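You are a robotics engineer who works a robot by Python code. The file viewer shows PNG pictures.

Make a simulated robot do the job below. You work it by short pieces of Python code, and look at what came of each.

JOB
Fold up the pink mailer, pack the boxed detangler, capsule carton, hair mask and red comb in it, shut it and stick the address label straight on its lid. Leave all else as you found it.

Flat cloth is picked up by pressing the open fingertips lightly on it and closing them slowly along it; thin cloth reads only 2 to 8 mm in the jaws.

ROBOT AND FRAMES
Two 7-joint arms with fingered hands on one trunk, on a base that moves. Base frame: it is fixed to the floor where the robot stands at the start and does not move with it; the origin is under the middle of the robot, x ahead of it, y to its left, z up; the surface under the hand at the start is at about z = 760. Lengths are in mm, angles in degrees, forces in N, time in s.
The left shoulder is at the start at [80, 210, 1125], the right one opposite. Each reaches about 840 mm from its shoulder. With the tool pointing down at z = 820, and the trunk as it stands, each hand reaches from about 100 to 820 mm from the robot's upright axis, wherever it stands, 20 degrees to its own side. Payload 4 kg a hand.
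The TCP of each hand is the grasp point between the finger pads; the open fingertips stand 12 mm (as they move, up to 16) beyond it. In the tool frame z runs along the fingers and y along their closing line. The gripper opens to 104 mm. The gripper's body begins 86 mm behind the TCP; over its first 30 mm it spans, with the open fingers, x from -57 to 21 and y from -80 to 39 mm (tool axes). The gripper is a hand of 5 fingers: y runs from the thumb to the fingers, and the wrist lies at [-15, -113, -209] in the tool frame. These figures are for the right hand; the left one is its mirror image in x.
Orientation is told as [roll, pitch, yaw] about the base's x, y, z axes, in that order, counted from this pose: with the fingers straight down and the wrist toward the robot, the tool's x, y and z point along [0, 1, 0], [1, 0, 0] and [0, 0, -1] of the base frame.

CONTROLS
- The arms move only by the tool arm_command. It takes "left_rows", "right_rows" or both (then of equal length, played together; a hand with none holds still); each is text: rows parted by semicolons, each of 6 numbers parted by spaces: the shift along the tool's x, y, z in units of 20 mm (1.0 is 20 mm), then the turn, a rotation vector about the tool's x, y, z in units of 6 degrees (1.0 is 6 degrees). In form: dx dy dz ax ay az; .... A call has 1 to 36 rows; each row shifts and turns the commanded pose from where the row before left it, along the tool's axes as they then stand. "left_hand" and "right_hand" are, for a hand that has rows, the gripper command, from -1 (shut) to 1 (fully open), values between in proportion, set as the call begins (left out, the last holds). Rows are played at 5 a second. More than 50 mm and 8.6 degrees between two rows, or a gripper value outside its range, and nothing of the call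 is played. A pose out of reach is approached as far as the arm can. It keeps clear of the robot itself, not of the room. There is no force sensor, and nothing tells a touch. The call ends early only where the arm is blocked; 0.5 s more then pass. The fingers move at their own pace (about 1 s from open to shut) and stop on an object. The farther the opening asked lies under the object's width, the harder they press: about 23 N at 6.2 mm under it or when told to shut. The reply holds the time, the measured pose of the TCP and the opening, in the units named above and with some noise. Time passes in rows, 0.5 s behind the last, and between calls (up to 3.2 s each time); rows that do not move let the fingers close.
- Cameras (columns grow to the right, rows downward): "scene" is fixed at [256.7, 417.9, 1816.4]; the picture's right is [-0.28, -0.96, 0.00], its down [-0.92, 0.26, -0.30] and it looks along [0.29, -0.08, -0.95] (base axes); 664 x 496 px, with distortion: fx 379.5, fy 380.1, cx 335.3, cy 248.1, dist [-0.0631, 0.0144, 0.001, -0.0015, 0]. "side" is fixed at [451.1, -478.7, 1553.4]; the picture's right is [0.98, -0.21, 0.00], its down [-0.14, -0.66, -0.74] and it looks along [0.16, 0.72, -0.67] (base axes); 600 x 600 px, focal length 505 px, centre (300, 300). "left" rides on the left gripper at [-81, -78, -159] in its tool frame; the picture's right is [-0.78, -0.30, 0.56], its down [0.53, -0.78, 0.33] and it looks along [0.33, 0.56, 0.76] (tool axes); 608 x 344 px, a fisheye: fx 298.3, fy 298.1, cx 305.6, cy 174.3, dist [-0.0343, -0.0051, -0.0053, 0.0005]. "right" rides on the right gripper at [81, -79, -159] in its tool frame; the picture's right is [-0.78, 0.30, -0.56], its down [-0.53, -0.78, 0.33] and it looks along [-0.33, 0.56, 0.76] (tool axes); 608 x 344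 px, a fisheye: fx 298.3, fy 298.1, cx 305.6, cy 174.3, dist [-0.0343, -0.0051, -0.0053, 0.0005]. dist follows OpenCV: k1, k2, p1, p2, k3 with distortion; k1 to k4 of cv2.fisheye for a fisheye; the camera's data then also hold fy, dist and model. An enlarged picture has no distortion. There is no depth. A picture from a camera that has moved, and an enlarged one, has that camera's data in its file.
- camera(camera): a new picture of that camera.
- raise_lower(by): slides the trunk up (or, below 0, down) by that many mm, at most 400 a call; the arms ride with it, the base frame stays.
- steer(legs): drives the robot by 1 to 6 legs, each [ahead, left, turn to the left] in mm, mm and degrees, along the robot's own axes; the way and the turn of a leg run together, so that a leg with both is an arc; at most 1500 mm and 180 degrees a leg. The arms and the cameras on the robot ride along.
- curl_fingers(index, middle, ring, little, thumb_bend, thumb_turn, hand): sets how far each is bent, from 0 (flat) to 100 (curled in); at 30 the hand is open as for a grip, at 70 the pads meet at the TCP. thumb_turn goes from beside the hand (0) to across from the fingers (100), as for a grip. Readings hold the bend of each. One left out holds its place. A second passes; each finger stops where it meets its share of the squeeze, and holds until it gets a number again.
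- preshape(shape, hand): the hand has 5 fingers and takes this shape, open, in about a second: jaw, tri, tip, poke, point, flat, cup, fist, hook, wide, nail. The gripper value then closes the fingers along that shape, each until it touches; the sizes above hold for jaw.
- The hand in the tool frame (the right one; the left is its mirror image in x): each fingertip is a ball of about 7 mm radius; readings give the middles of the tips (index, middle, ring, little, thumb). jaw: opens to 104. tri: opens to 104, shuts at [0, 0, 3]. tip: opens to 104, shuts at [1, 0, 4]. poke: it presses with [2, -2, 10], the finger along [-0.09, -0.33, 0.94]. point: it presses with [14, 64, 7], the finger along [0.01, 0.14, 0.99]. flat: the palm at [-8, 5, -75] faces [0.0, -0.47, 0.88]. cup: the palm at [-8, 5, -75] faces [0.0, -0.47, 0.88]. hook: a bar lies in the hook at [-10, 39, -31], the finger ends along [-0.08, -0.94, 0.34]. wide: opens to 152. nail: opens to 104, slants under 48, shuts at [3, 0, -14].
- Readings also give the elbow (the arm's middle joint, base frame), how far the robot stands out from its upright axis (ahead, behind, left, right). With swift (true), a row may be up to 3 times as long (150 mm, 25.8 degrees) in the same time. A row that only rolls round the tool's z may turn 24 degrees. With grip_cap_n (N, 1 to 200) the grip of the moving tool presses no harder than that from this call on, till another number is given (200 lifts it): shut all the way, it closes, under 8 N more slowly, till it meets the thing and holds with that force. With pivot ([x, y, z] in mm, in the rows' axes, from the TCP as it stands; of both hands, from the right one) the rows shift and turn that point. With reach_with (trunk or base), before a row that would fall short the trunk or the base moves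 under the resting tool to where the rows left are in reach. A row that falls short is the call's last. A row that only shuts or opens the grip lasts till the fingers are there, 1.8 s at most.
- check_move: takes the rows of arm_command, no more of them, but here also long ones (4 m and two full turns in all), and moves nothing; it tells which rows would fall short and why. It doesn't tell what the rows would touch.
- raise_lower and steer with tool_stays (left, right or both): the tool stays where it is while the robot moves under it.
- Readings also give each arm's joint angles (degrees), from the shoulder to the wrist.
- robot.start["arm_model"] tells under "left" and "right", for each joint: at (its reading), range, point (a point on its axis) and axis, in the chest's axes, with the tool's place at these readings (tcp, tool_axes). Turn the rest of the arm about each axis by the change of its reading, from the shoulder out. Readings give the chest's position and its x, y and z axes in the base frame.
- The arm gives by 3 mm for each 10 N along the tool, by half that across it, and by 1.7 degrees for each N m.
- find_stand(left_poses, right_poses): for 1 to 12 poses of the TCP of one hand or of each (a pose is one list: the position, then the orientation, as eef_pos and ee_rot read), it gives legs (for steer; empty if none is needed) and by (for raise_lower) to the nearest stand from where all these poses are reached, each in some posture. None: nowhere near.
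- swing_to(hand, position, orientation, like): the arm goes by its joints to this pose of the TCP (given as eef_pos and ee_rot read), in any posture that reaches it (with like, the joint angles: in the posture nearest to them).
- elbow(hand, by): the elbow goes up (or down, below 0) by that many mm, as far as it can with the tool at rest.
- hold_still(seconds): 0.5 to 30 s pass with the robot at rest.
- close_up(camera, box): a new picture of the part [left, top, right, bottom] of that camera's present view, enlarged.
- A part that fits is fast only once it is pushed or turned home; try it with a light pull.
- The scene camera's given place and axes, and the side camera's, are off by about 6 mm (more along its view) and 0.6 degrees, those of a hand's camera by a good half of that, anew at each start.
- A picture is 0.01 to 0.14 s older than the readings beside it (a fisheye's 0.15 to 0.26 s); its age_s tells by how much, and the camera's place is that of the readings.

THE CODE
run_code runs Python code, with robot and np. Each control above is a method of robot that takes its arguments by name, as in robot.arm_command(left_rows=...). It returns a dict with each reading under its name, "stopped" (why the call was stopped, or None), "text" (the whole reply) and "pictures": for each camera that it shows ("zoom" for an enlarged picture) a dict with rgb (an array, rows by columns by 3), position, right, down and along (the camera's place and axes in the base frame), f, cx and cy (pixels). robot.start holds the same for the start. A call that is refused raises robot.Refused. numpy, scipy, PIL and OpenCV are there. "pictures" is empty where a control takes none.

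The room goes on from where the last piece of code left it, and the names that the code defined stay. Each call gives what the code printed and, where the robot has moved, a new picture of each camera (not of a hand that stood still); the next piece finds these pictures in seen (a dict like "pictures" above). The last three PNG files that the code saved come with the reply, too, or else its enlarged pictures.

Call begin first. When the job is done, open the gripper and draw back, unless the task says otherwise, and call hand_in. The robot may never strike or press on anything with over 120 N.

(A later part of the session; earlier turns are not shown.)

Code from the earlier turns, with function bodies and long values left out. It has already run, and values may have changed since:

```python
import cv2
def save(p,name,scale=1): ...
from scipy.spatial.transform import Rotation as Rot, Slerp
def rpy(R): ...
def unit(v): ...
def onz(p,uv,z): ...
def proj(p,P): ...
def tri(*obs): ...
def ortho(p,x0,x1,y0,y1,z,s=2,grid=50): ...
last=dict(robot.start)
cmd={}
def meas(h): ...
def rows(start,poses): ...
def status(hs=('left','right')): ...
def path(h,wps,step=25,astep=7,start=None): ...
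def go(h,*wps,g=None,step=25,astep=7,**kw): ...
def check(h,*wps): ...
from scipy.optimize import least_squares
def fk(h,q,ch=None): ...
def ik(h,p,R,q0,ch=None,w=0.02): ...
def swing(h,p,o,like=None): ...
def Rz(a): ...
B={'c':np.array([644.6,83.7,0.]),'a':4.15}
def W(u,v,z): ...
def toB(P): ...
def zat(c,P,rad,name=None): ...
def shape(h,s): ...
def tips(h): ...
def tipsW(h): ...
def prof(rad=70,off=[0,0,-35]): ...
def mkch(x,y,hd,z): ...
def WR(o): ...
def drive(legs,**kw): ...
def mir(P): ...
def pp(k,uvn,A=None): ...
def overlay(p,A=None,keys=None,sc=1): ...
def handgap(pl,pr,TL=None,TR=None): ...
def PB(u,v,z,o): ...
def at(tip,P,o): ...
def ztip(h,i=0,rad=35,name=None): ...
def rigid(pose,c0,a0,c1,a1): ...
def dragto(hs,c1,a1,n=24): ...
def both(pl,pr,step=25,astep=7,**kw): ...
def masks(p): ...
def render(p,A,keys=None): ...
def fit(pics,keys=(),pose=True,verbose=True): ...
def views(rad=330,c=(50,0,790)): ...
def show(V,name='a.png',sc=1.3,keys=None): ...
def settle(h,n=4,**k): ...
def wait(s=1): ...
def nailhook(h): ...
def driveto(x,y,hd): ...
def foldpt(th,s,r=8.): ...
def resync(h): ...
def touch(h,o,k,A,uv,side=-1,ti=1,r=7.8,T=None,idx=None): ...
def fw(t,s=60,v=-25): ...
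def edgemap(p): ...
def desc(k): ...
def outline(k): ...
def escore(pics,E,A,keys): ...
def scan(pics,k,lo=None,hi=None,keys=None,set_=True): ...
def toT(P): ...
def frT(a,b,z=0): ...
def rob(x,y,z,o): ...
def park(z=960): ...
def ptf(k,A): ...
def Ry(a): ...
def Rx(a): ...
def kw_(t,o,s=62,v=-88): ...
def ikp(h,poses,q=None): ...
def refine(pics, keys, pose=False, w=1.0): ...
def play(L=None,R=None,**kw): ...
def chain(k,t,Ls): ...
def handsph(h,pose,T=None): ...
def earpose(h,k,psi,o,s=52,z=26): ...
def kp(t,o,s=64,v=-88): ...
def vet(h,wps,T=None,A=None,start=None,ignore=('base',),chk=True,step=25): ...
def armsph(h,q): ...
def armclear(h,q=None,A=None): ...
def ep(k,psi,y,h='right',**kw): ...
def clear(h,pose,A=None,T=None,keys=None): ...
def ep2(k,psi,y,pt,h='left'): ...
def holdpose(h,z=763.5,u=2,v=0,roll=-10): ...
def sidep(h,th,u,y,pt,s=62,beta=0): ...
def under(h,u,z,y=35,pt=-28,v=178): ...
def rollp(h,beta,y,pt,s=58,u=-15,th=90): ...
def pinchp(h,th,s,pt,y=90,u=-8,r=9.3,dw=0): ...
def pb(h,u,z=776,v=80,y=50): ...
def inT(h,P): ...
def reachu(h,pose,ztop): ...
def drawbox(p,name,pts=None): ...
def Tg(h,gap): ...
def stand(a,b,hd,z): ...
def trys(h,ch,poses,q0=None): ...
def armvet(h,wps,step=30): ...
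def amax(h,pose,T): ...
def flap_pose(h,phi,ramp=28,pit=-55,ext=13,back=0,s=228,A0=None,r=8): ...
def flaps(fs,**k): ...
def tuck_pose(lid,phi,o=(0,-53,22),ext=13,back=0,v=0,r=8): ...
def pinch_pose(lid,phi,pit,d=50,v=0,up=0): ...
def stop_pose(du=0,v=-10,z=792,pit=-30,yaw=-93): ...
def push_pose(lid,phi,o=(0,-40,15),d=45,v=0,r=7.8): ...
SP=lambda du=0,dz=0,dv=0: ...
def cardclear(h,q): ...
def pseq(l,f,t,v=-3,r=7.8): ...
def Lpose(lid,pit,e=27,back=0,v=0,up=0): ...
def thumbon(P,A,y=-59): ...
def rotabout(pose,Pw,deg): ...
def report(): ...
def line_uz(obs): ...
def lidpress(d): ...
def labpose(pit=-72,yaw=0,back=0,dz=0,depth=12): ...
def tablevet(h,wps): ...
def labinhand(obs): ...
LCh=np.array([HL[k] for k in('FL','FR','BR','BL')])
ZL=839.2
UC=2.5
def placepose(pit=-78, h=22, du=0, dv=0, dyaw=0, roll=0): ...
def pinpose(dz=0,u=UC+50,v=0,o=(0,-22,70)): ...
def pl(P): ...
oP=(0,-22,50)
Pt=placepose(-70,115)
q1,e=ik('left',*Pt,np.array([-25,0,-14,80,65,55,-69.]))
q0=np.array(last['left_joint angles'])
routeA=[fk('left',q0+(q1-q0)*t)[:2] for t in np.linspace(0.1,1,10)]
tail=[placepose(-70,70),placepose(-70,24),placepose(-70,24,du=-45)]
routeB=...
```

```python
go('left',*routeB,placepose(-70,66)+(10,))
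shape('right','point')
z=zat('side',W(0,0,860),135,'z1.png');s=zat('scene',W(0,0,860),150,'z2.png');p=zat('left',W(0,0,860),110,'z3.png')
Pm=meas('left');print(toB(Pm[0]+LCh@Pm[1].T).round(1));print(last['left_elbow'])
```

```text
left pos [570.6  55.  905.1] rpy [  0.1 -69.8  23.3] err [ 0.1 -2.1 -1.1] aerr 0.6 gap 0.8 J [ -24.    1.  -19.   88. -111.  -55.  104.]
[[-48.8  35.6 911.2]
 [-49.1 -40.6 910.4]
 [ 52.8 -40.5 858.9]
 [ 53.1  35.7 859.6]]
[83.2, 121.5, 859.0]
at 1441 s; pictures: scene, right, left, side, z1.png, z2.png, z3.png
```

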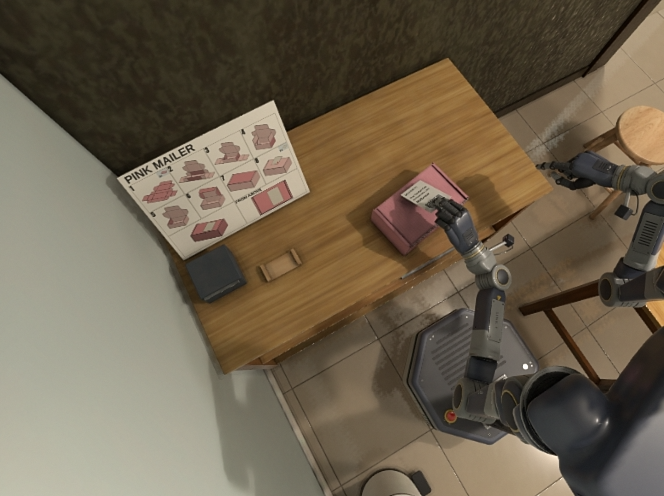

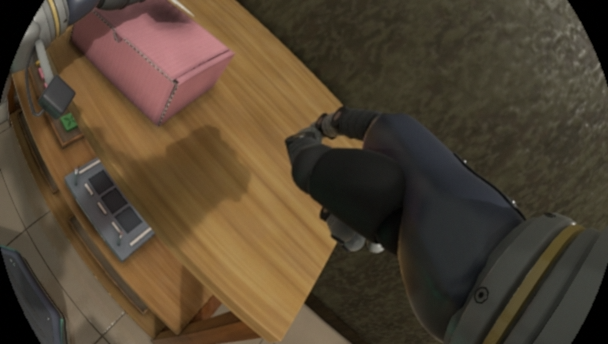

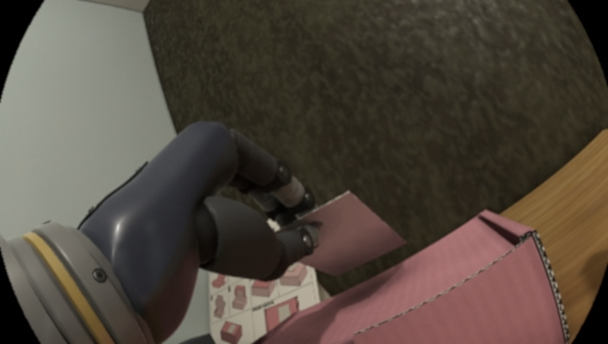

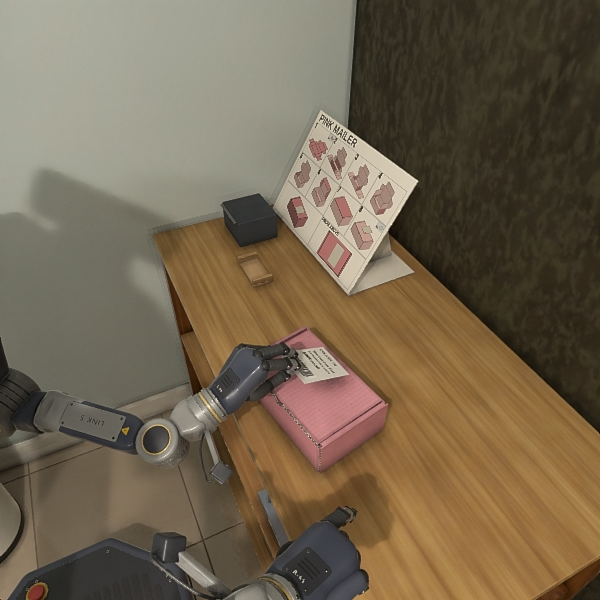

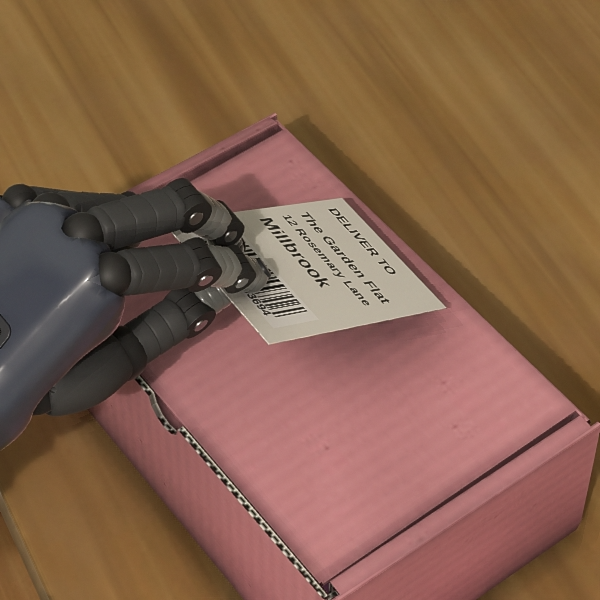

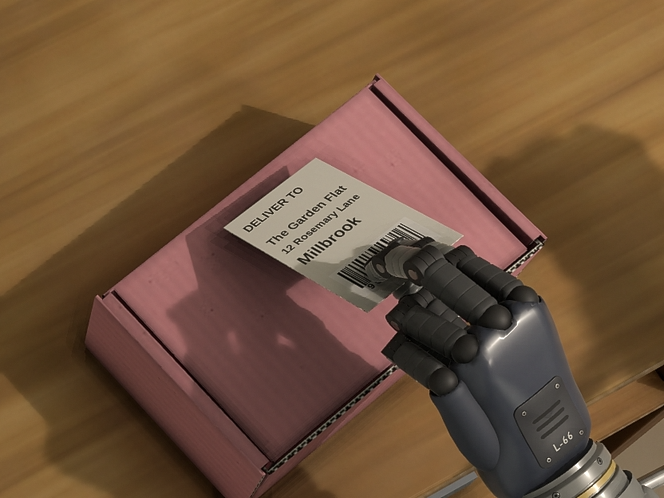

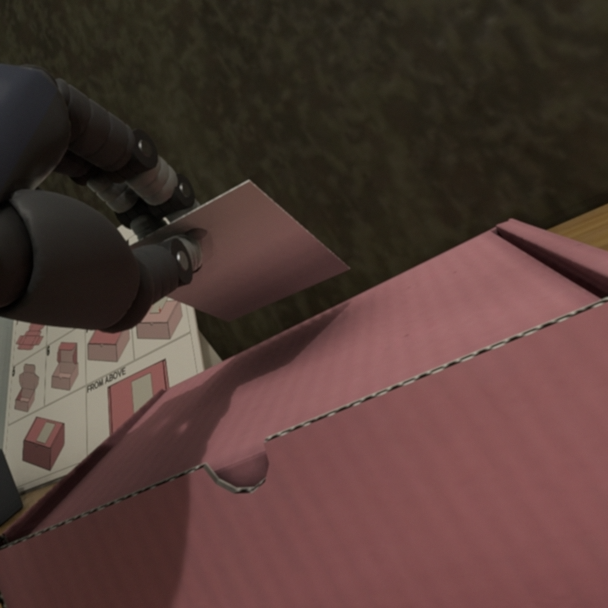

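```python
LB={}
for nm,o in {'BR':((z,(446,307)),(s,(317,158))),'BL':((z,(351,197)),(s,(223,224))),'FR':((z,(268,344)),(s,(464,235))),'lidBR':((z,(581,413)),(s,(371,86))),'wallBL':((z,(275,114)),(s,(96,295))),'wallBR':((z,(599,424)),(s,(377,74)))}.items():
    X,e=tri(*o);LB[nm]=toB(X);print(nm,LB[nm].round(1),e)
print('FL',toB(onz(s,(367,312),LB['FR'][2]+.5)).round(1))
print('lid edges (scene)',toB(onz(s,[(371,86),(528,246),(112,291),(269,459)],839)).round(1))
im=ortho(s,*(B['c'][0]+np.array([-150,150])),*(B['c'][1]+np.array([-160,160])),839,s=3,grid=0);save(im,'z1.png')
d=LB['BL']-LB['BR'];print('far edge yaw',np.degrees(np.arctan2(-d[0],d[1])));d=LB['BR']-LB['FR'];print('side yaw',np.degrees(np.arctan2(d[1],d[0])))
```

```text
BR [ 50.6 -38.9 857.1] [0.7, 0.7]
BL [ 54.8  35.3 860.4] [1.4, 1.4]
FR [-50.3 -41.1 909.7] [0.2, 0.2]
lidBR [  69.5 -108.2  839.7] [1.0, 1.0]
wallBL [ 73.5 116.3 838.9] [0.0, 0.0]
wallBR [  72.7 -116.9  839.2] [0.5, 0.5]
FL [-49.1  33.4 910.2]
lid edges (scene) [[  68.6 -108.1  839. ]
 [ -70.3 -104.5  839. ]
 [  69.2  107.2  839. ]
 [ -68.3  107.8  839. ]]
far edge yaw -3.296098604274597
side yaw 1.2809317427575375
at 1441 s; pictures: z1.png
```

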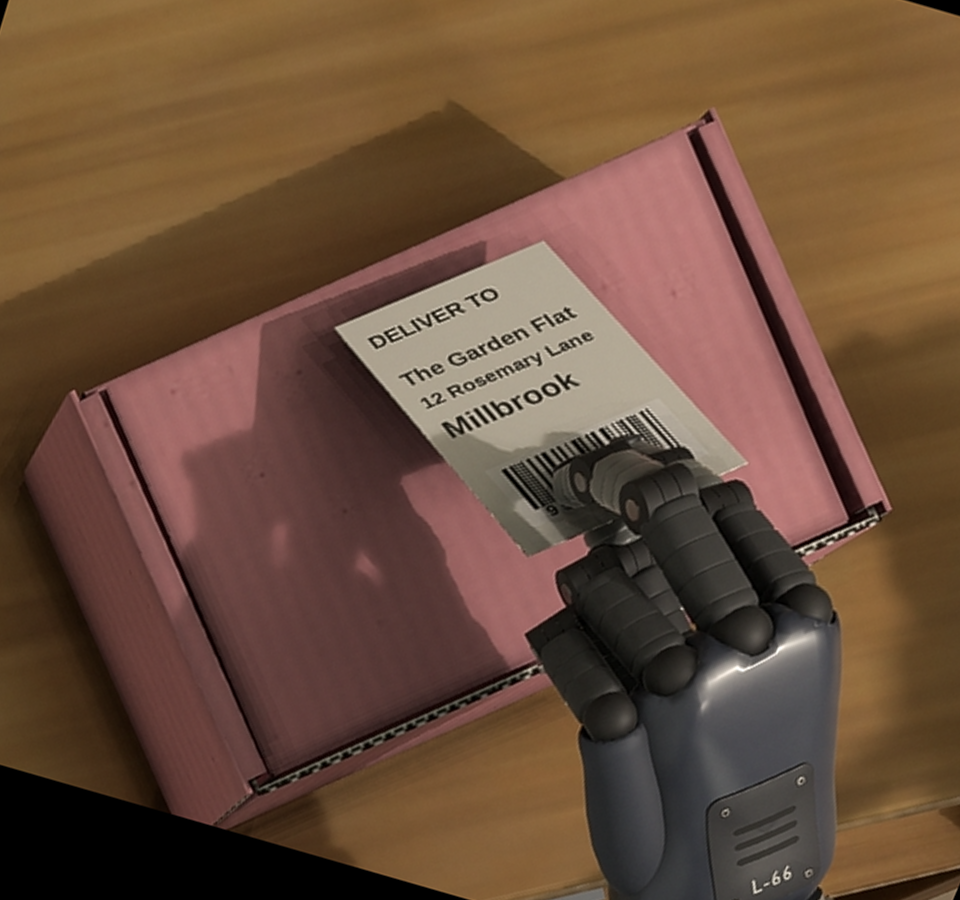

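```python
from scipy.ndimage import map_coordinates,gaussian_filter
def redness(p):
    a=p['rgb'].astype(float);return gaussian_filter((a[...,0]-a[...,1])/(a[...,0]+a[...,1]+10),.8)
def rectpts(x,L=114.3,Wd=76.4):
    R=Rot.from_euler('xyz',x[3:],degrees=True).as_matrix();c=np.array([[-L/2,Wd/2,0],[-L/2,-Wd/2,0],[L/2,-Wd/2,0],[L/2,Wd/2,0]])
    return np.array([W(*q) for q in x[:3]+c@R.T])
def fitlabel(pics,x0,free=range(6),rng=9,it=4):
    x=np.array(x0,float);free=list(free);Rn=[redness(p) for p in pics]
    for k in range(it):
        obs=[];C=rectpts(x)
        for ip,(p,Im) in enumerate(zip(pics,Rn)):
            cc=proj(p,C.mean(0))[0]
            for e in range(4):
                a,b=proj(p,C[[e,(e+1)%4]]);n=unit(np.array([(b-a)[1],-(b-a)[0]]));n*=np.sign(n@((a+b)/2-cc))
                for t in np.linspace(.06,.94,25):
                    q=a+(b-a)*t;ss=np.arange(-rng,rng+.01,.25);v=map_coordinates(Im,[(q[1]+n[1]*ss),(q[0]+n[0]*ss)],order=1);g=np.gradient(v);i=g.argmax()
                    if v[:8].mean()<.07 and v[-8:].mean()>.13: obs.append((ip,e,q+n*ss[i]))
        def f(y):
            xx=x.copy();xx[free]=y;C=rectpts(xx);U=[proj(p,C) for p in pics];r=[]
            for ip,e,q in obs:
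                a,b=U[ip][e],U[ip][(e+1)%4];d=unit(b-a);r.append(d[0]*(q-a)[1]-d[1]*(q-a)[0])
            return np.array(r)
        s_=least_squares(f,x[free],loss='soft_l1');x[free]=s_.x
    print('label centre',x[:3].round(1),'roll,pitch,yaw',x[3:].round(2),'n',len(obs),'rms',np.sqrt((s_.fun**2).mean()).round(2));return x
z=zat('side',W(0,0,880),85);s=zat('scene',W(0,0,880),95)
xl=fitlabel([z,s],[2,-2,885,0,27,0]);print(toB(rectpts(xl)).round(1))
im=[]
for p_ in(z,s):
    a=p_['rgb'].copy();cv2.polylines(a,[(proj(p_,rectpts(xl))*16).round().astype(np.int32)],True,(0,255,0),1,cv2.LINE_AA,4);im.append(a)
save(np.hstack([im[0][:498],im[1]]),'z1.png')
V=views(150,(0,0,820));refine(V,[],True)
```

```text
label centre [  1.1  -1.7 884.8] roll,pitch,yaw [ 3.9 27.3  1.4] n 159 rms 0.65
[[-49.4  35.3 913.3]
 [-49.9 -41.  908.8]
 [ 51.6 -38.6 856.4]
 [ 52.2  37.7 860.9]]
c [607.1  71.4] a 23.82 {}
at 1441 s; pictures: z1.png
```

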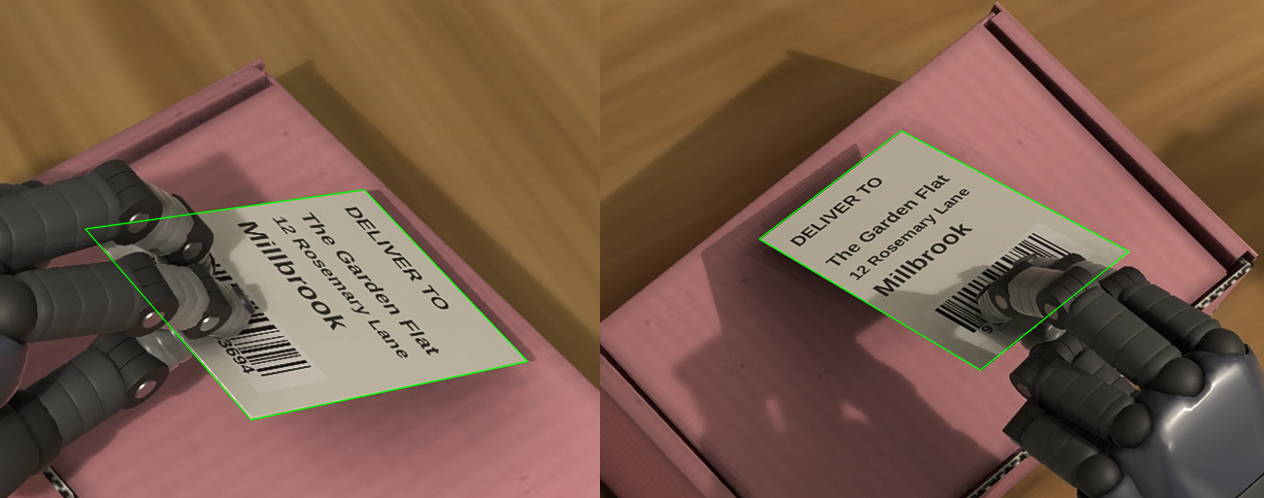

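```python
def labframe(x): return W(*x[:3]),Rz(B['a'])@Rot.from_euler('xyz',x[3:],degrees=True).as_matrix()
def relgrip(x):
    c,R=labframe(x);p_,Q=cmd['left'];return Q.T@(c-p_),Q.T@R
def handfor(far,slope,rel):
    R=Rz(B['a'])@Rot.from_euler('y',slope,degrees=True).as_matrix();c=W(*far)-R@[57.15,0,0]
    Q=R@rel[1].T;return (c-Q@rel[0],Q)
rel=relgrip(xl)
P1=handfor((57.6,0,ZL+8),21,rel);print(np.round(rpy(P1[1]),1),toB(P1[0]),clear('left',P1))
check('left',P1)
go('left',P1+(5,),astep=3)
z=zat('side',W(0,0,865),85);s=zat('scene',W(0,0,865),95)
xl=fitlabel([z,s],[4,0,868,0,21,0]);print(toB(rectpts(xl)).round(1))
def showlab(x,pics,name='z1.png'):
    im=[]
    for p_ in pics:
        a=p_['rgb'].copy();cv2.polylines(a,[(proj(p_,rectpts(x))*16).round().astype(np.int32)],True,(0,255,0),1,cv2.LINE_AA,4);im.append(a)
    H=max(i.shape[0] for i in im);save(np.hstack([np.pad(i,((0,H-i.shape[0]),(0,0),(0,0))) for i in im]),name)
showlab(xl,[z,s])
```

```text
[-14.3 -75.9  37.9] [-38.2   4.4 884.3] {'table': 21.1}
every row is in reach
left fingertips at the last pose, as now bent (base frame): [[577.0, 53.0, 889.0], [570.0, 70.0, 889.0], [500.0, 56.0, 894.0], [491.0, 65.0, 894.0], [571.0, 59.0, 879.0]]
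left pos [571.1  59.2 883.6] rpy [-15.  -76.   38.1] err [ 0.7 -0.7 -0.7] aerr 0.5 gap 0.3 J [ -23.    3.  -19.   77. -123.  -62.  121.]
label centre [  5.8  -0.3 867.6] roll,pitch,yaw [ 2.4 20.5 -1.2] n 163 rms 0.88
[[-46.3  39.  889.1]
 [-49.  -37.3 886.1]
 [ 58.  -39.5 846. ]
 [ 60.7  36.8 849.1]]
at 1443 s; pictures: scene, right, left, side, z1.png
```

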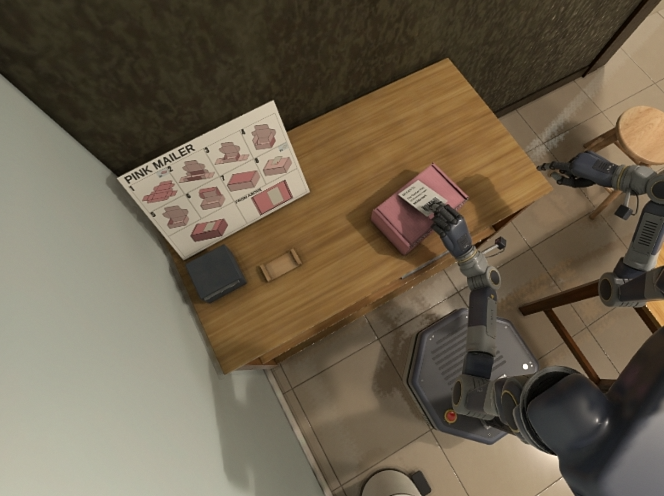

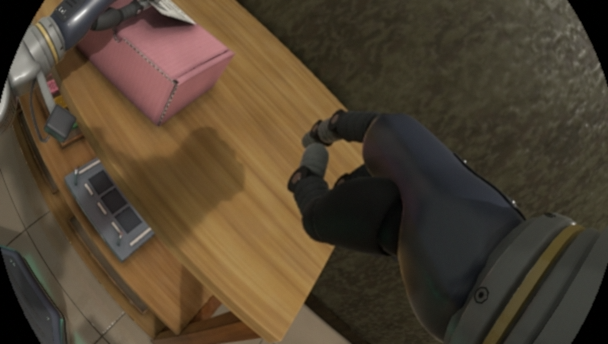

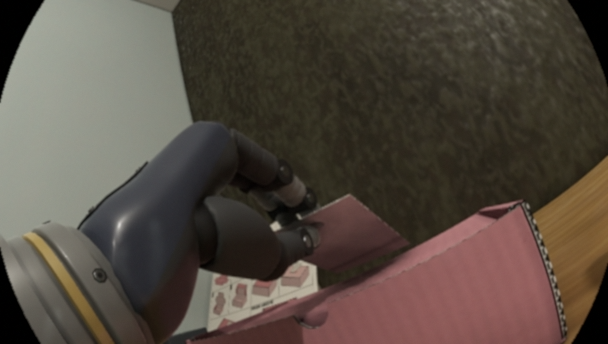

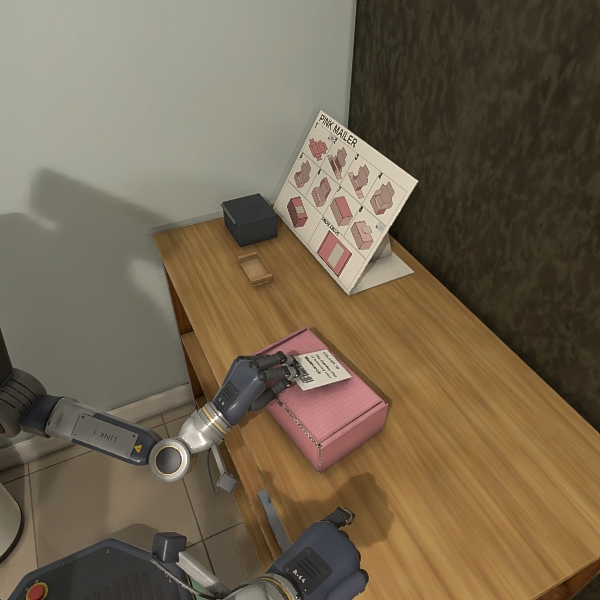

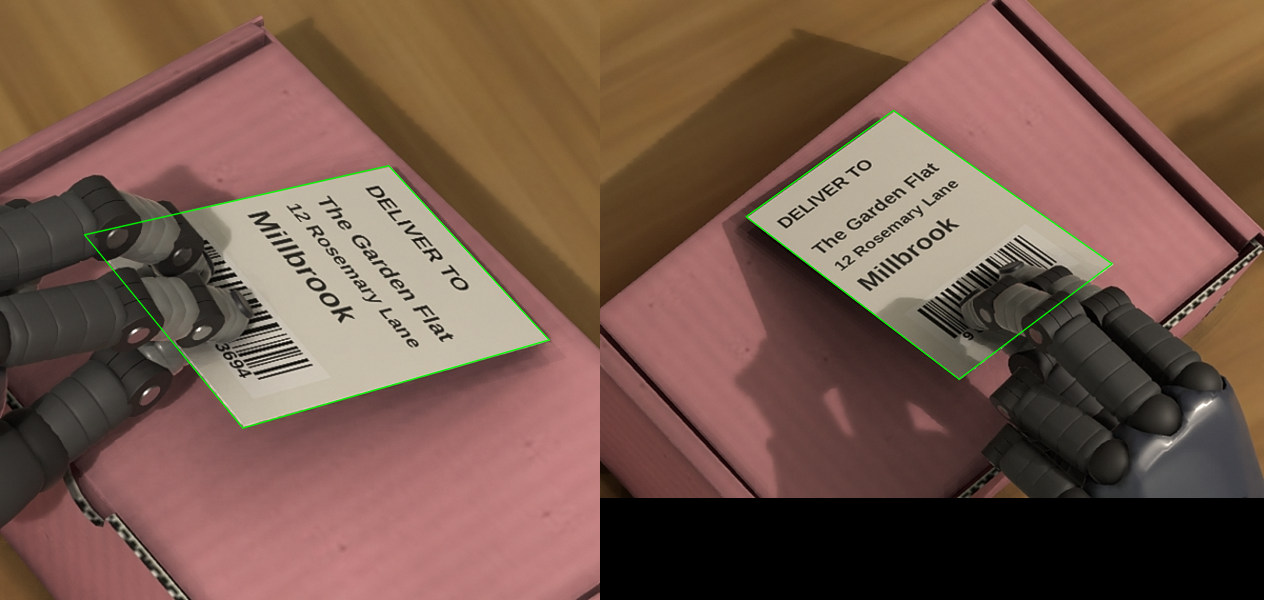

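```python
xm=xl.copy();xm[3]=1.5;xm[5]=-0.9
rel=relgrip(xm)
P2=handfor((57.6,0,ZL+2),21,rel)
go('left',P2+(3,),astep=3)
# go on down along the arc about the far edge, hand orientation fixed
pin0=toB(P2[0]+P2[1]@[-1.8,0,3]);print(pin0)
def arc(h): 
    L=np.hypot(57.6-pin0[0],pin0[2]-ZL-2);u=57.6-np.sqrt(L*L-h*h)
    return (P2[0]+W(u,pin0[1],ZL+h)-W(*pin0),P2[1])
print(clear('left',arc(30)),clear('left',arc(25)))
play(L=[arc(h) for h in(36,34,32)])
z=zat('side',W(10,0,850),85);s=zat('scene',W(10,0,850),95)
xl=fitlabel([z,s],[4,0,858,0,18.5,0]);print(toB(rectpts(xl)).round(1));showlab(xl,[z,s])
```

```text
left pos [569.1  57.2 879.6] rpy [-19.5 -74.9  44. ] err [-0.  -1.7  1. ] aerr 0.4 gap 0.3 J [ -24.    3.  -20.   76. -120.  -65.  120.]
[-36.8   2.1 878.1]
{'table': 8.5, 'F': (9.7, 66), 'lid': (10.6, 67), 'T': (12.0, 67)} {'table': 3.5, 'F': (5.6, 66), 'lid': (5.6, 67), 'T': (6.8, 67)}
left pos [568.3  57.6 871.4] rpy [-19.6 -74.9  43.8] err [ 0.8 -0.6 -0.4] aerr 0.7 gap 0.8 J [ -24.    3.  -20.   74. -121.  -66.  122.]
label centre [  1.5  -0.6 857. ] roll,pitch,yaw [-0.1 17.2 -1. ] n 164 rms 0.69
[[-52.5  38.6 873.8]
 [-53.8 -37.8 873.9]
 [ 55.4 -39.8 840.1]
 [ 56.7  36.6 840.1]]
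at 1445 s; pictures: scene, left, side, z1.png
```

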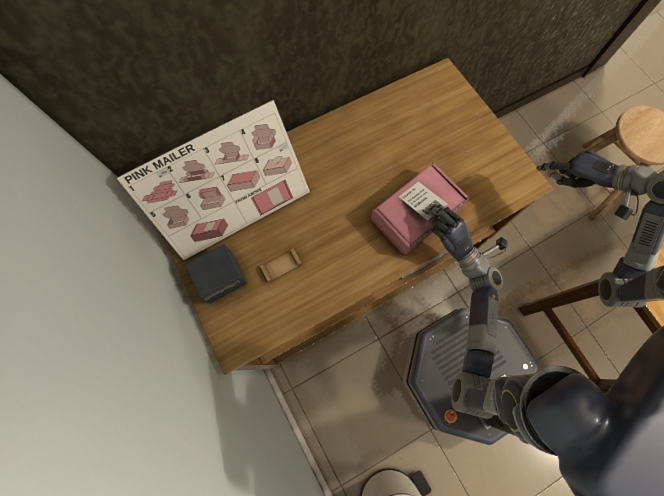

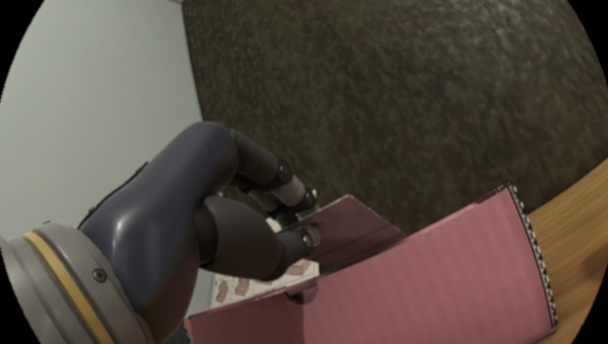

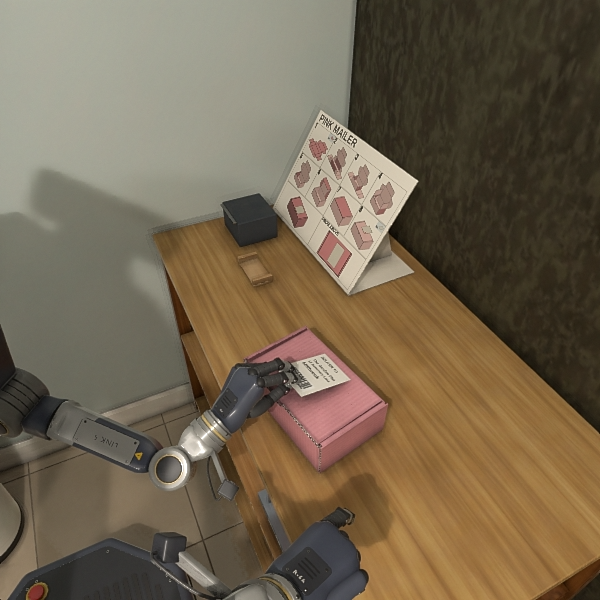

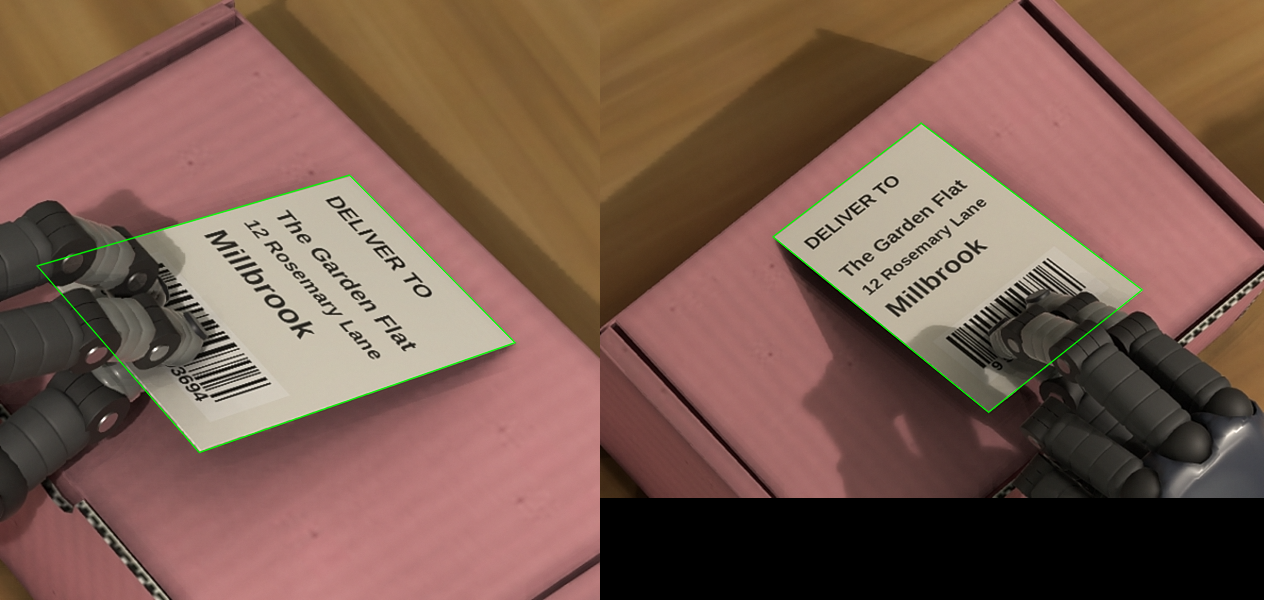

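```python
import inspect
print(status())
print(xl, P2, B, ZL, UC)
z1=zat('side',W(0,0,845),130,'a.png'); z2=zat('scene',W(0,0,845),130,'b.png')
```

```text
left pos [568.3  57.6 871.4] rpy [-19.6 -74.9  43.8] err [ 0.8 -0.6 -0.4] aerr 0.7 gap 0.8 J [ -24.    3.  -20.   74. -121.  -66.  122.]
right pos [ 535.1 -272.   928.9] rpy [  0.3 -14.8  32.9] err [-0.1 -0.4  0. ] aerr 0.2 gap 95.9 J [ 68.  15. -36. 127.  45. -94. -25.]
None
[  1.5  -0.6 857.   -0.   17.2  -1. ] (array([569.1,  58.9, 878.6]), array([[-0.4,  0.2,  0.9],
       [ 0.9,  0.2,  0.4],
       [-0.1,  1. , -0.2]])) {'c': array([607.1,  71.4,   0. ]), 'a': np.float64(23.82)} 839.2 2.5
at 1445 s; pictures: a.png, b.png
```

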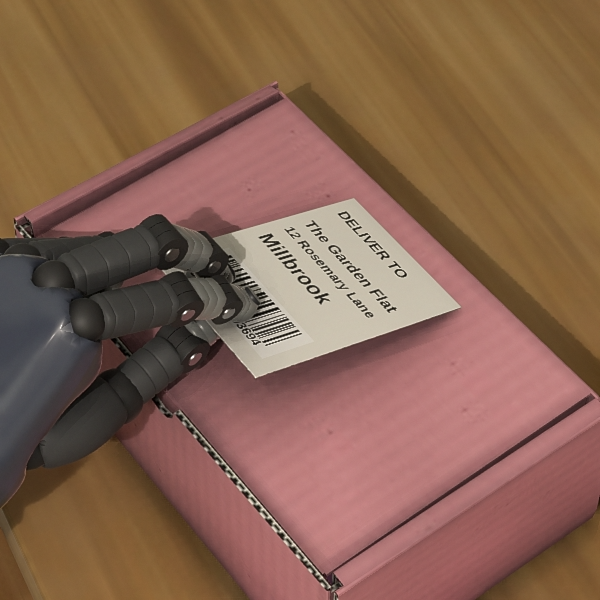

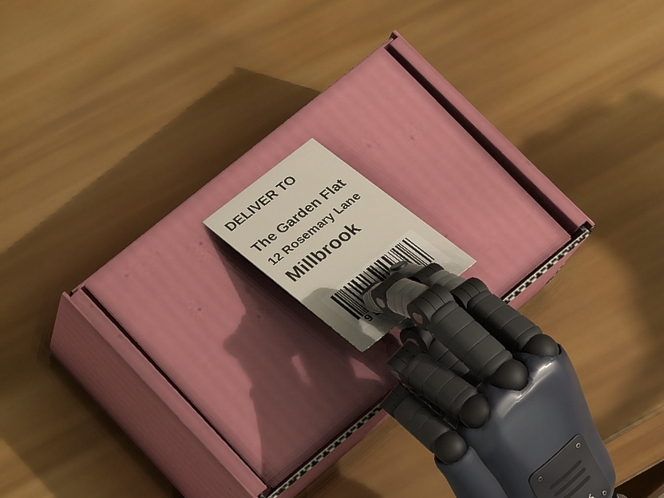

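```python
def yawabout(pose,Pw,deg,d=(0,0,0)):
    Q=Rz(deg);return (Pw+Q@(pose[0]-Pw)+Rz(B['a'])@np.array(d,float),Q@pose[1])
def arc2(h): return yawabout(arc(h),W(1.5,0,ZL),0.8,(0.5,0.5,0))
go('left',arc2(30),arc2(27),arc2(25),step=3)
status()
z1=zat('side',W(0,0,845),130,'a.png'); z2=zat('scene',W(0,0,845),130,'b.png')
xl=fitlabel([z1,z2],[2,0,853,0,13,0]); showlab(xl,[z1,z2])
print(pinpose(60,o=oP)[0])
vet('right',[pinpose(80,v=-120,o=(0,-20,45)),pinpose(60,o=oP),pinpose(10,o=oP)])
```

```text
left pos [564.8  56.9 865.6] rpy [-19.4 -74.9  44.8] err [-1.3 -0.5  0.8] aerr 0.3 gap 0.8 J [ -25.    4.  -20.   72. -120.  -69.  122.]
left pos [564.8  56.9 865.6] rpy [-19.4 -74.9  44.8] err [-1.3 -0.5  0.8] aerr 0.3 gap 0.8 J [ -25.    4.  -20.   72. -120.  -69.  122.]
right pos [ 535.1 -272.   928.9] rpy [  0.3 -14.8  32.9] err [-0.1 -0.4  0. ] aerr 0.2 gap 95.9 J [ 68.  15. -36. 127.  45. -94. -25.]
label centre [  0.6   0.2 853.4] roll,pitch,yaw [-0.1 13.3 -0.3] n 163 rms 0.68
[652.5  33.  882.5]
right 18 rows {'table': (90.2, 17, None), 'lid': (11.3, 17, 33)} hands 45
every row is in reach
at 1446 s; pictures: scene, left, side, a.png, b.png, z1.png
```

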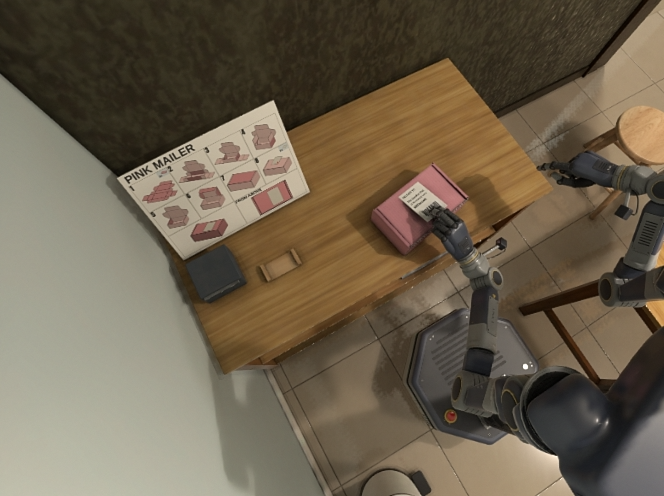

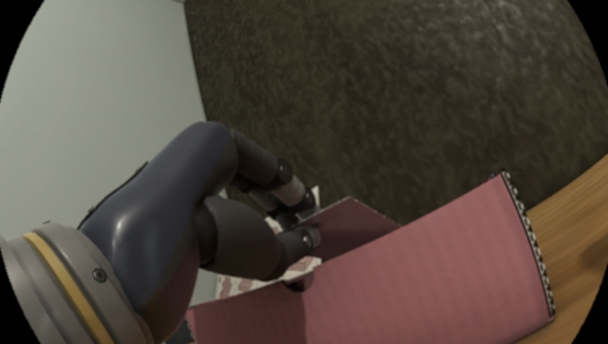

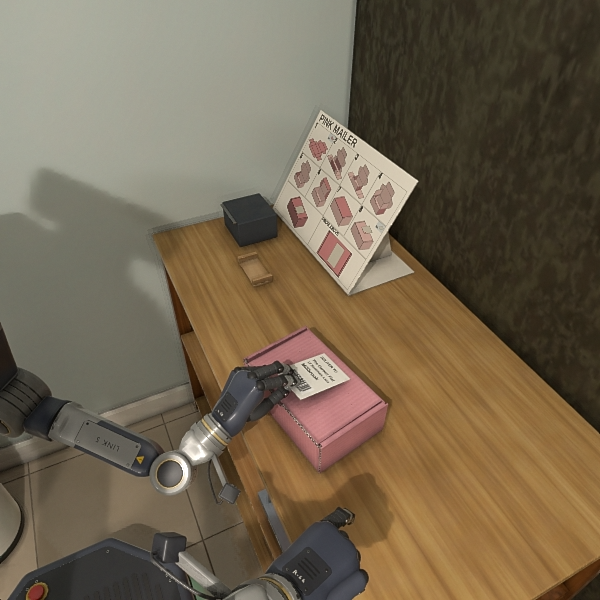

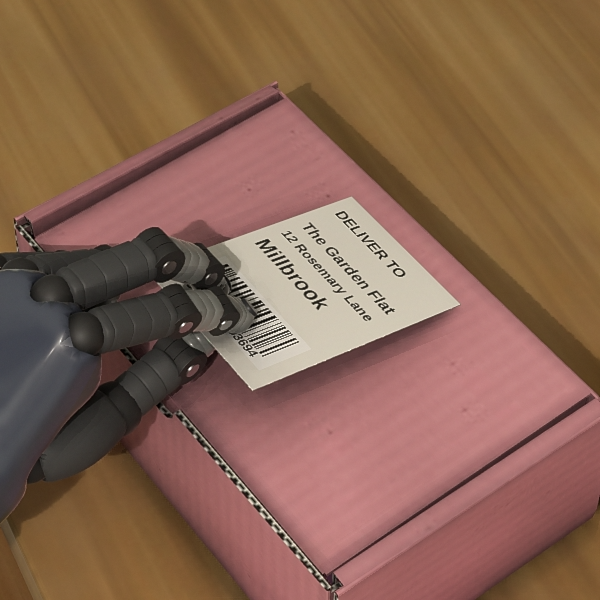

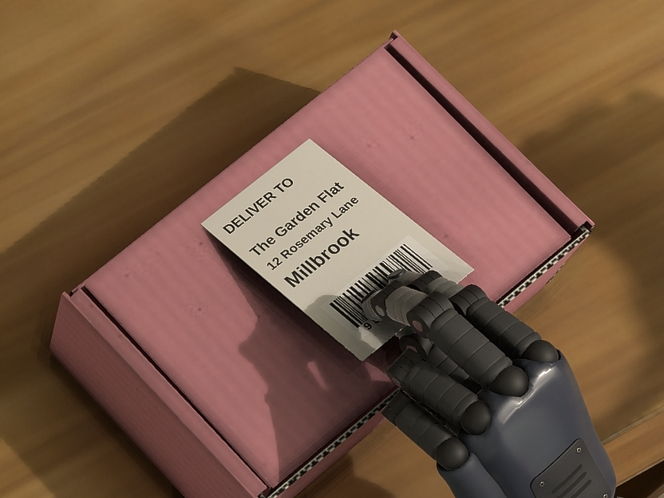

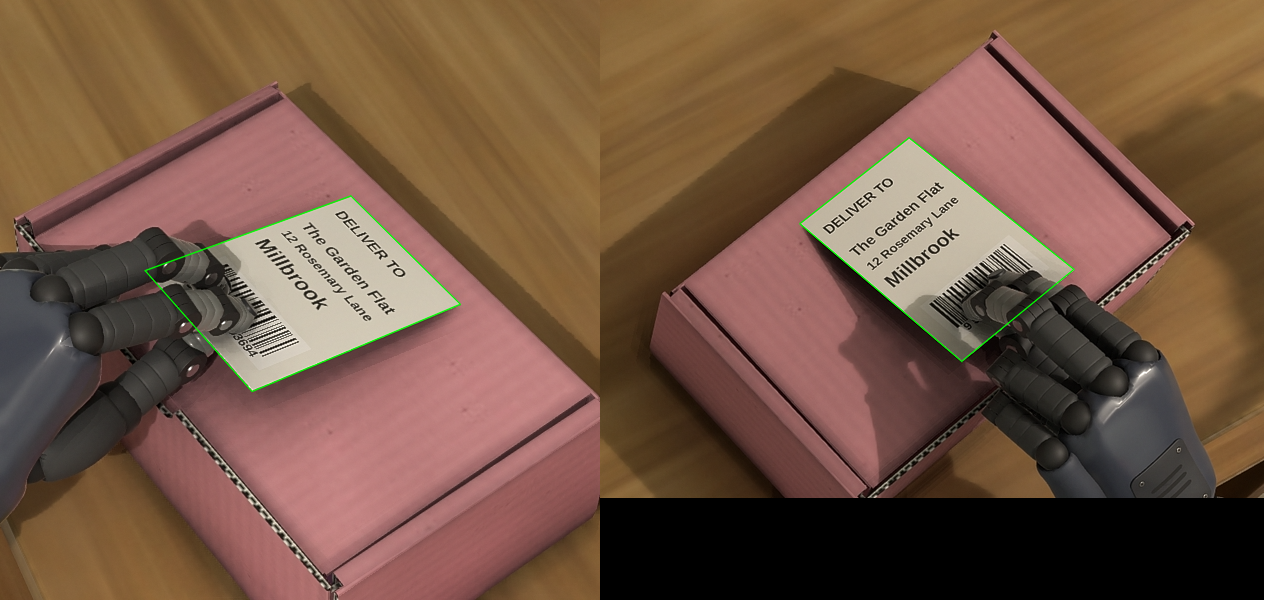

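```python
go('right',pinpose(80,v=-120,o=(0,-20,45)),pinpose(60,u=52,o=oP),pinpose(15,u=52,o=oP),step=18)
status()
print(toB(tipsW('right')[0]) if True else None)
z1=zat('side',W(30,0,850),100,'a.png'); z2=zat('scene',W(30,0,850),100,'b.png')
```

```text
right pos [652.   33.9 836.9] rpy [  0.  -21.9  73.3] err [-0.   1.1 -0.6] aerr 0.5 gap 95.9 J [ 18.  41. -43.  69.  67. -54. -48.]
left pos [564.8  56.9 865.7] rpy [-19.4 -74.9  44.9] err [-1.3 -0.5  0.9] aerr 0.2 gap 0.4 J [ -25.    4.  -21.   73. -120.  -69.  121.]
right pos [652.   33.9 836.9] rpy [  0.  -21.9  73.3] err [-0.   1.1 -0.6] aerr 0.5 gap 95.9 J [ 18.  41. -43.  69.  67. -54. -48.]
[ 52.7  -0.7 861.5]
at 1451 s; pictures: scene, right, side, a.png, b.png
```

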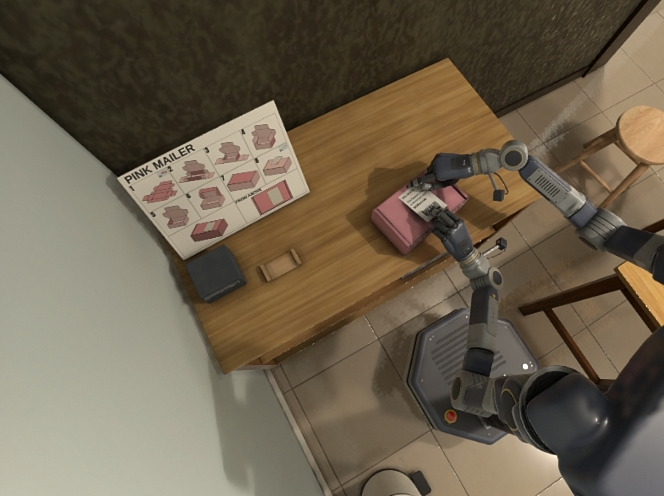

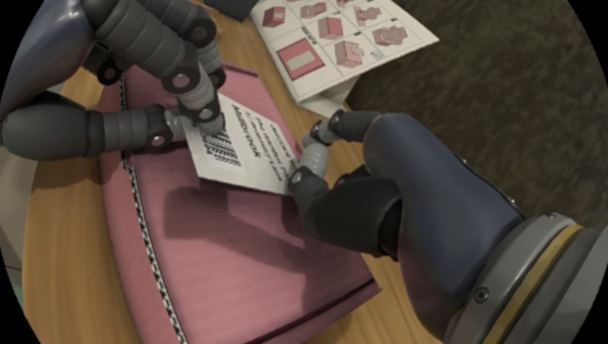

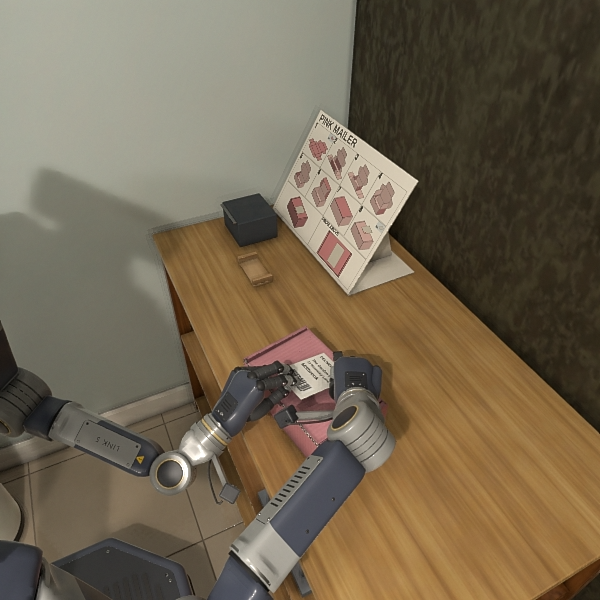

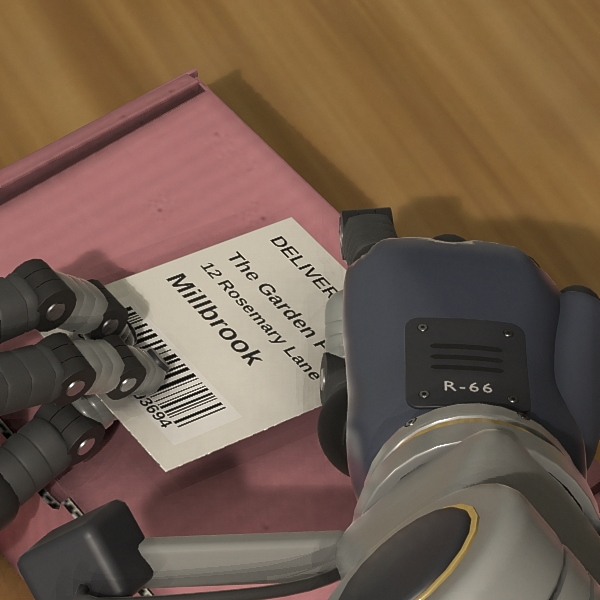

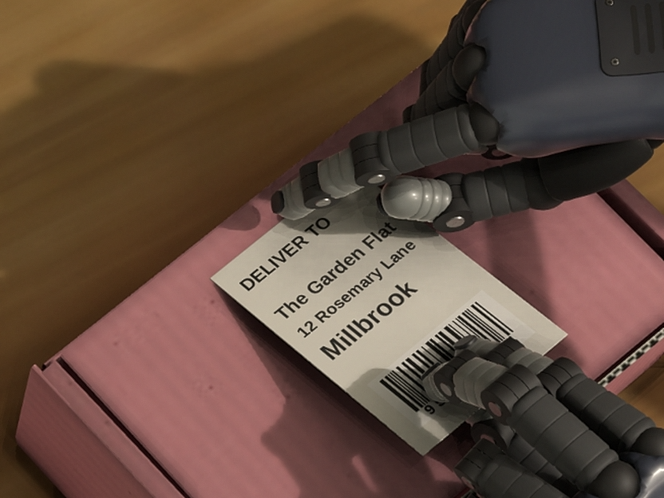

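```python
print(proj(z2,tipsW('right')[0]))
go('right',pinpose(8,u=49,o=oP),pinpose(4,u=49,o=oP),step=4)
print(toB(tipsW('right')[0]))
for dz in (2,0.5,-1,-2):
    go('right',pinpose(dz,u=49,o=oP),step=4);print(dz,toB(tipsW('right')[0]),tips('right')[0])
z2=zat('scene',W(20,0,850),90,'b.png')
z3=zat('right',W(30,0,845),70,'a.png')
```

```text
[[299.4 200. ]]
right pos [651.9  33.5 827.3] rpy [ -0.1 -22.   73.5] err [2.6 1.9 0.8] aerr 0.4 gap 95.9 J [ 19.  40. -43.  68.  67. -54. -49.]
[ 52.2  -0.9 852. ]
right pos [650.1  32.1 826.6] rpy [  0.1 -22.1  73.3] err [0.8 0.5 2.1] aerr 0.5 gap 95.9 J [ 19.  40. -43.  68.  67. -54. -50.]
2 [ 50.2  -1.6 851.4] [13.3 61.8 -1.7]
right pos [651.4  31.8 826.1] rpy [  0.2 -22.2  73.3] err [2.1 0.2 3.1] aerr 0.5 gap 95.9 J [ 18.  40. -43.  68.  68. -54. -50.]
0.5 [ 51.9  -0.4 849.9] [14.1 63.2  0.1]
right pos [651.5  31.8 826. ] rpy [  0.1 -22.3  73.2] err [2.2 0.2 4.5] aerr 0.7 gap 0.2 J [ 18.  40. -43.  68.  68. -54. -50.]
-1 [ 52.5  -1.9 850.1] [12.9 62.6 -0.3]
right pos [651.8  32.4 824.9] rpy [  0.1 -22.4  73.1] err [2.5 0.8 4.4] aerr 0.8 gap 0.2 J [ 18.  39. -43.  68.  68. -53. -50.]
-2 [ 52.2  -0.9 848.5] [14.  62.3  0.2]
at 1455 s; pictures: scene, right, side, b.png, a.png
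```

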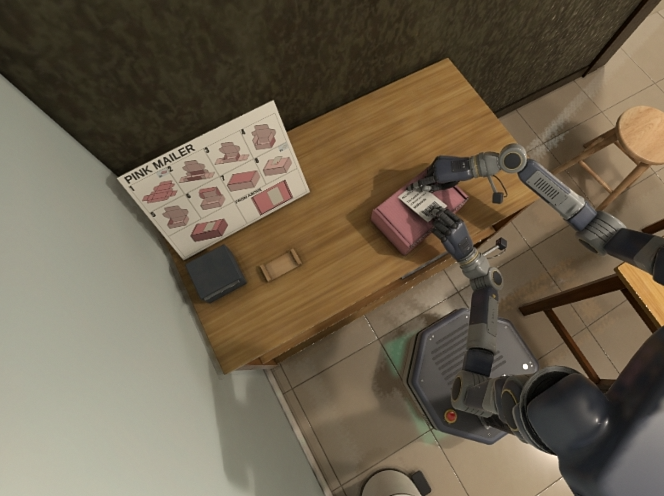

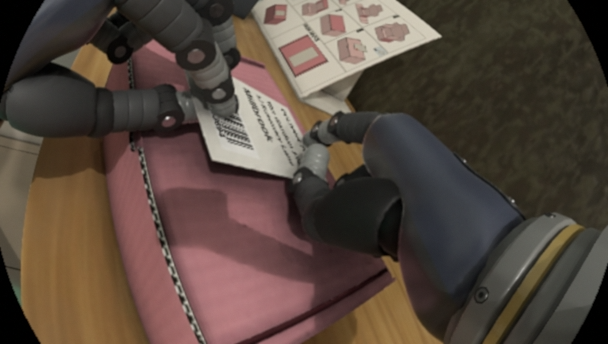

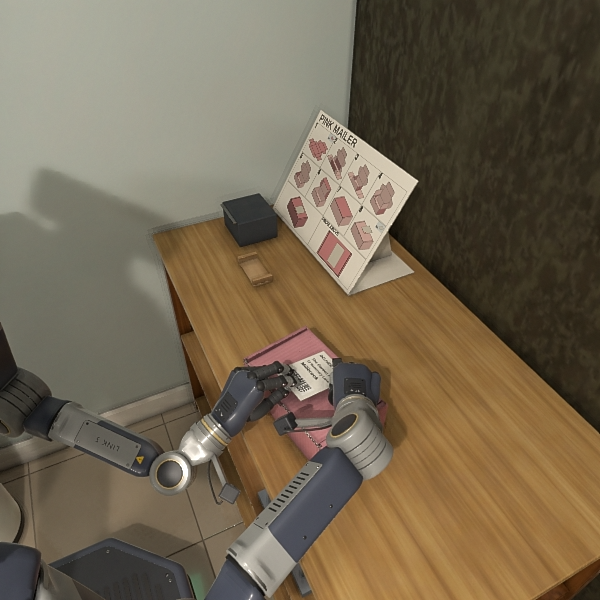

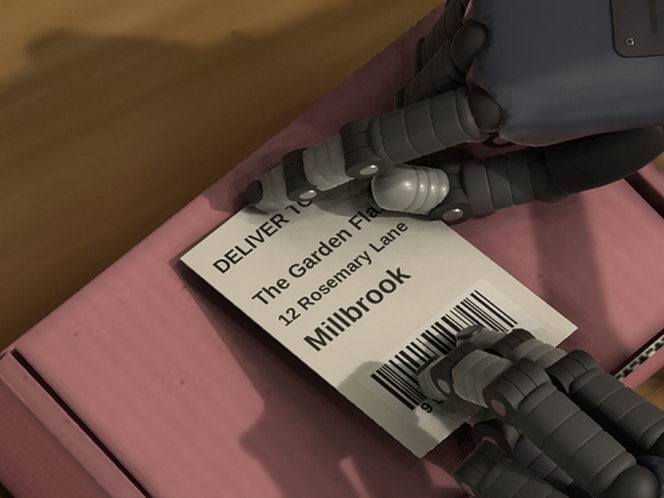

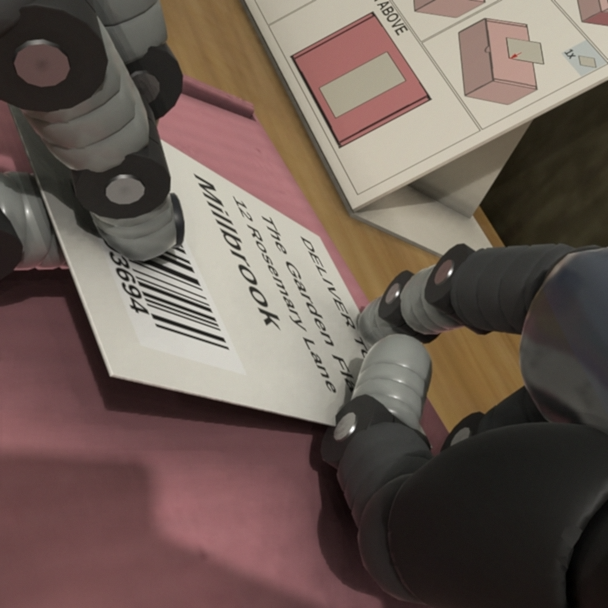

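```python
print(np.array([toB(t) for t in tipsW('right')]).round(1)); print(np.array([toB(t) for t in tipsW('left')]).round(1))
print({k:v for k,v in last.items() if 'right' in k and k!='pictures'})
z1=zat('side',W(0,0,845),130,'a.png'); z2=zat('scene',W(0,0,845),130,'b.png')
xl=fitlabel([z1,z2],xl); showlab(xl,[z1,z2])
print(clear('right',meas('right')))
```

```text
[[  52.2   -0.9  848.5]
 [  14.4  -81.2  875.7]
 [  23.6  -94.1  879.1]
 [  30.2 -104.8  882.9]
 [  23.5  -29.2  861.1]]
[[ -40.1   -4.6  868. ]
 [ -40.9   14.2  868.9]
 [-111.    27.2  875.5]
 [-116.9   39.3  875. ]
 [ -44.4    4.7  859.1]]
{'right_eef_pos': [651.8, 32.4, 824.9], 'right_ee_rot': [0.1, -22.4, 73.1], 'right_finger_gap': 0.2, 'right_shape': 'point', 'right_bend': [28.0, 100.0, 100.0, 100.0, 99.0, 87.0], 'right_fingertips': [[14.0, 62.3, 0.2], [-9.7, -6.4, -57.6], [-25.0, -8.6, -62.2], [-37.0, -10.7, -67.2], [17.3, 30.0, -26.8]], 'right_joint angles': [18.5, 39.4, -42.9, 67.8, 67.9, -53.4, -50.3], 'right_elbow': [373.9, -324.9, 917.2], "right joints allow a turn about the tool's z of": [190.0, -80.0], 'right hand out of reach, approached as far as the arm can': 'row 1'}
label centre [  1.    1.5 853.7] roll,pitch,yaw [ 2.3 11.2  1.3] n 123 rms 1.8
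{'table': 81.5, 'lid': (2.6, 33)}
at 1455 s; pictures: a.png, b.png, z1.png
```

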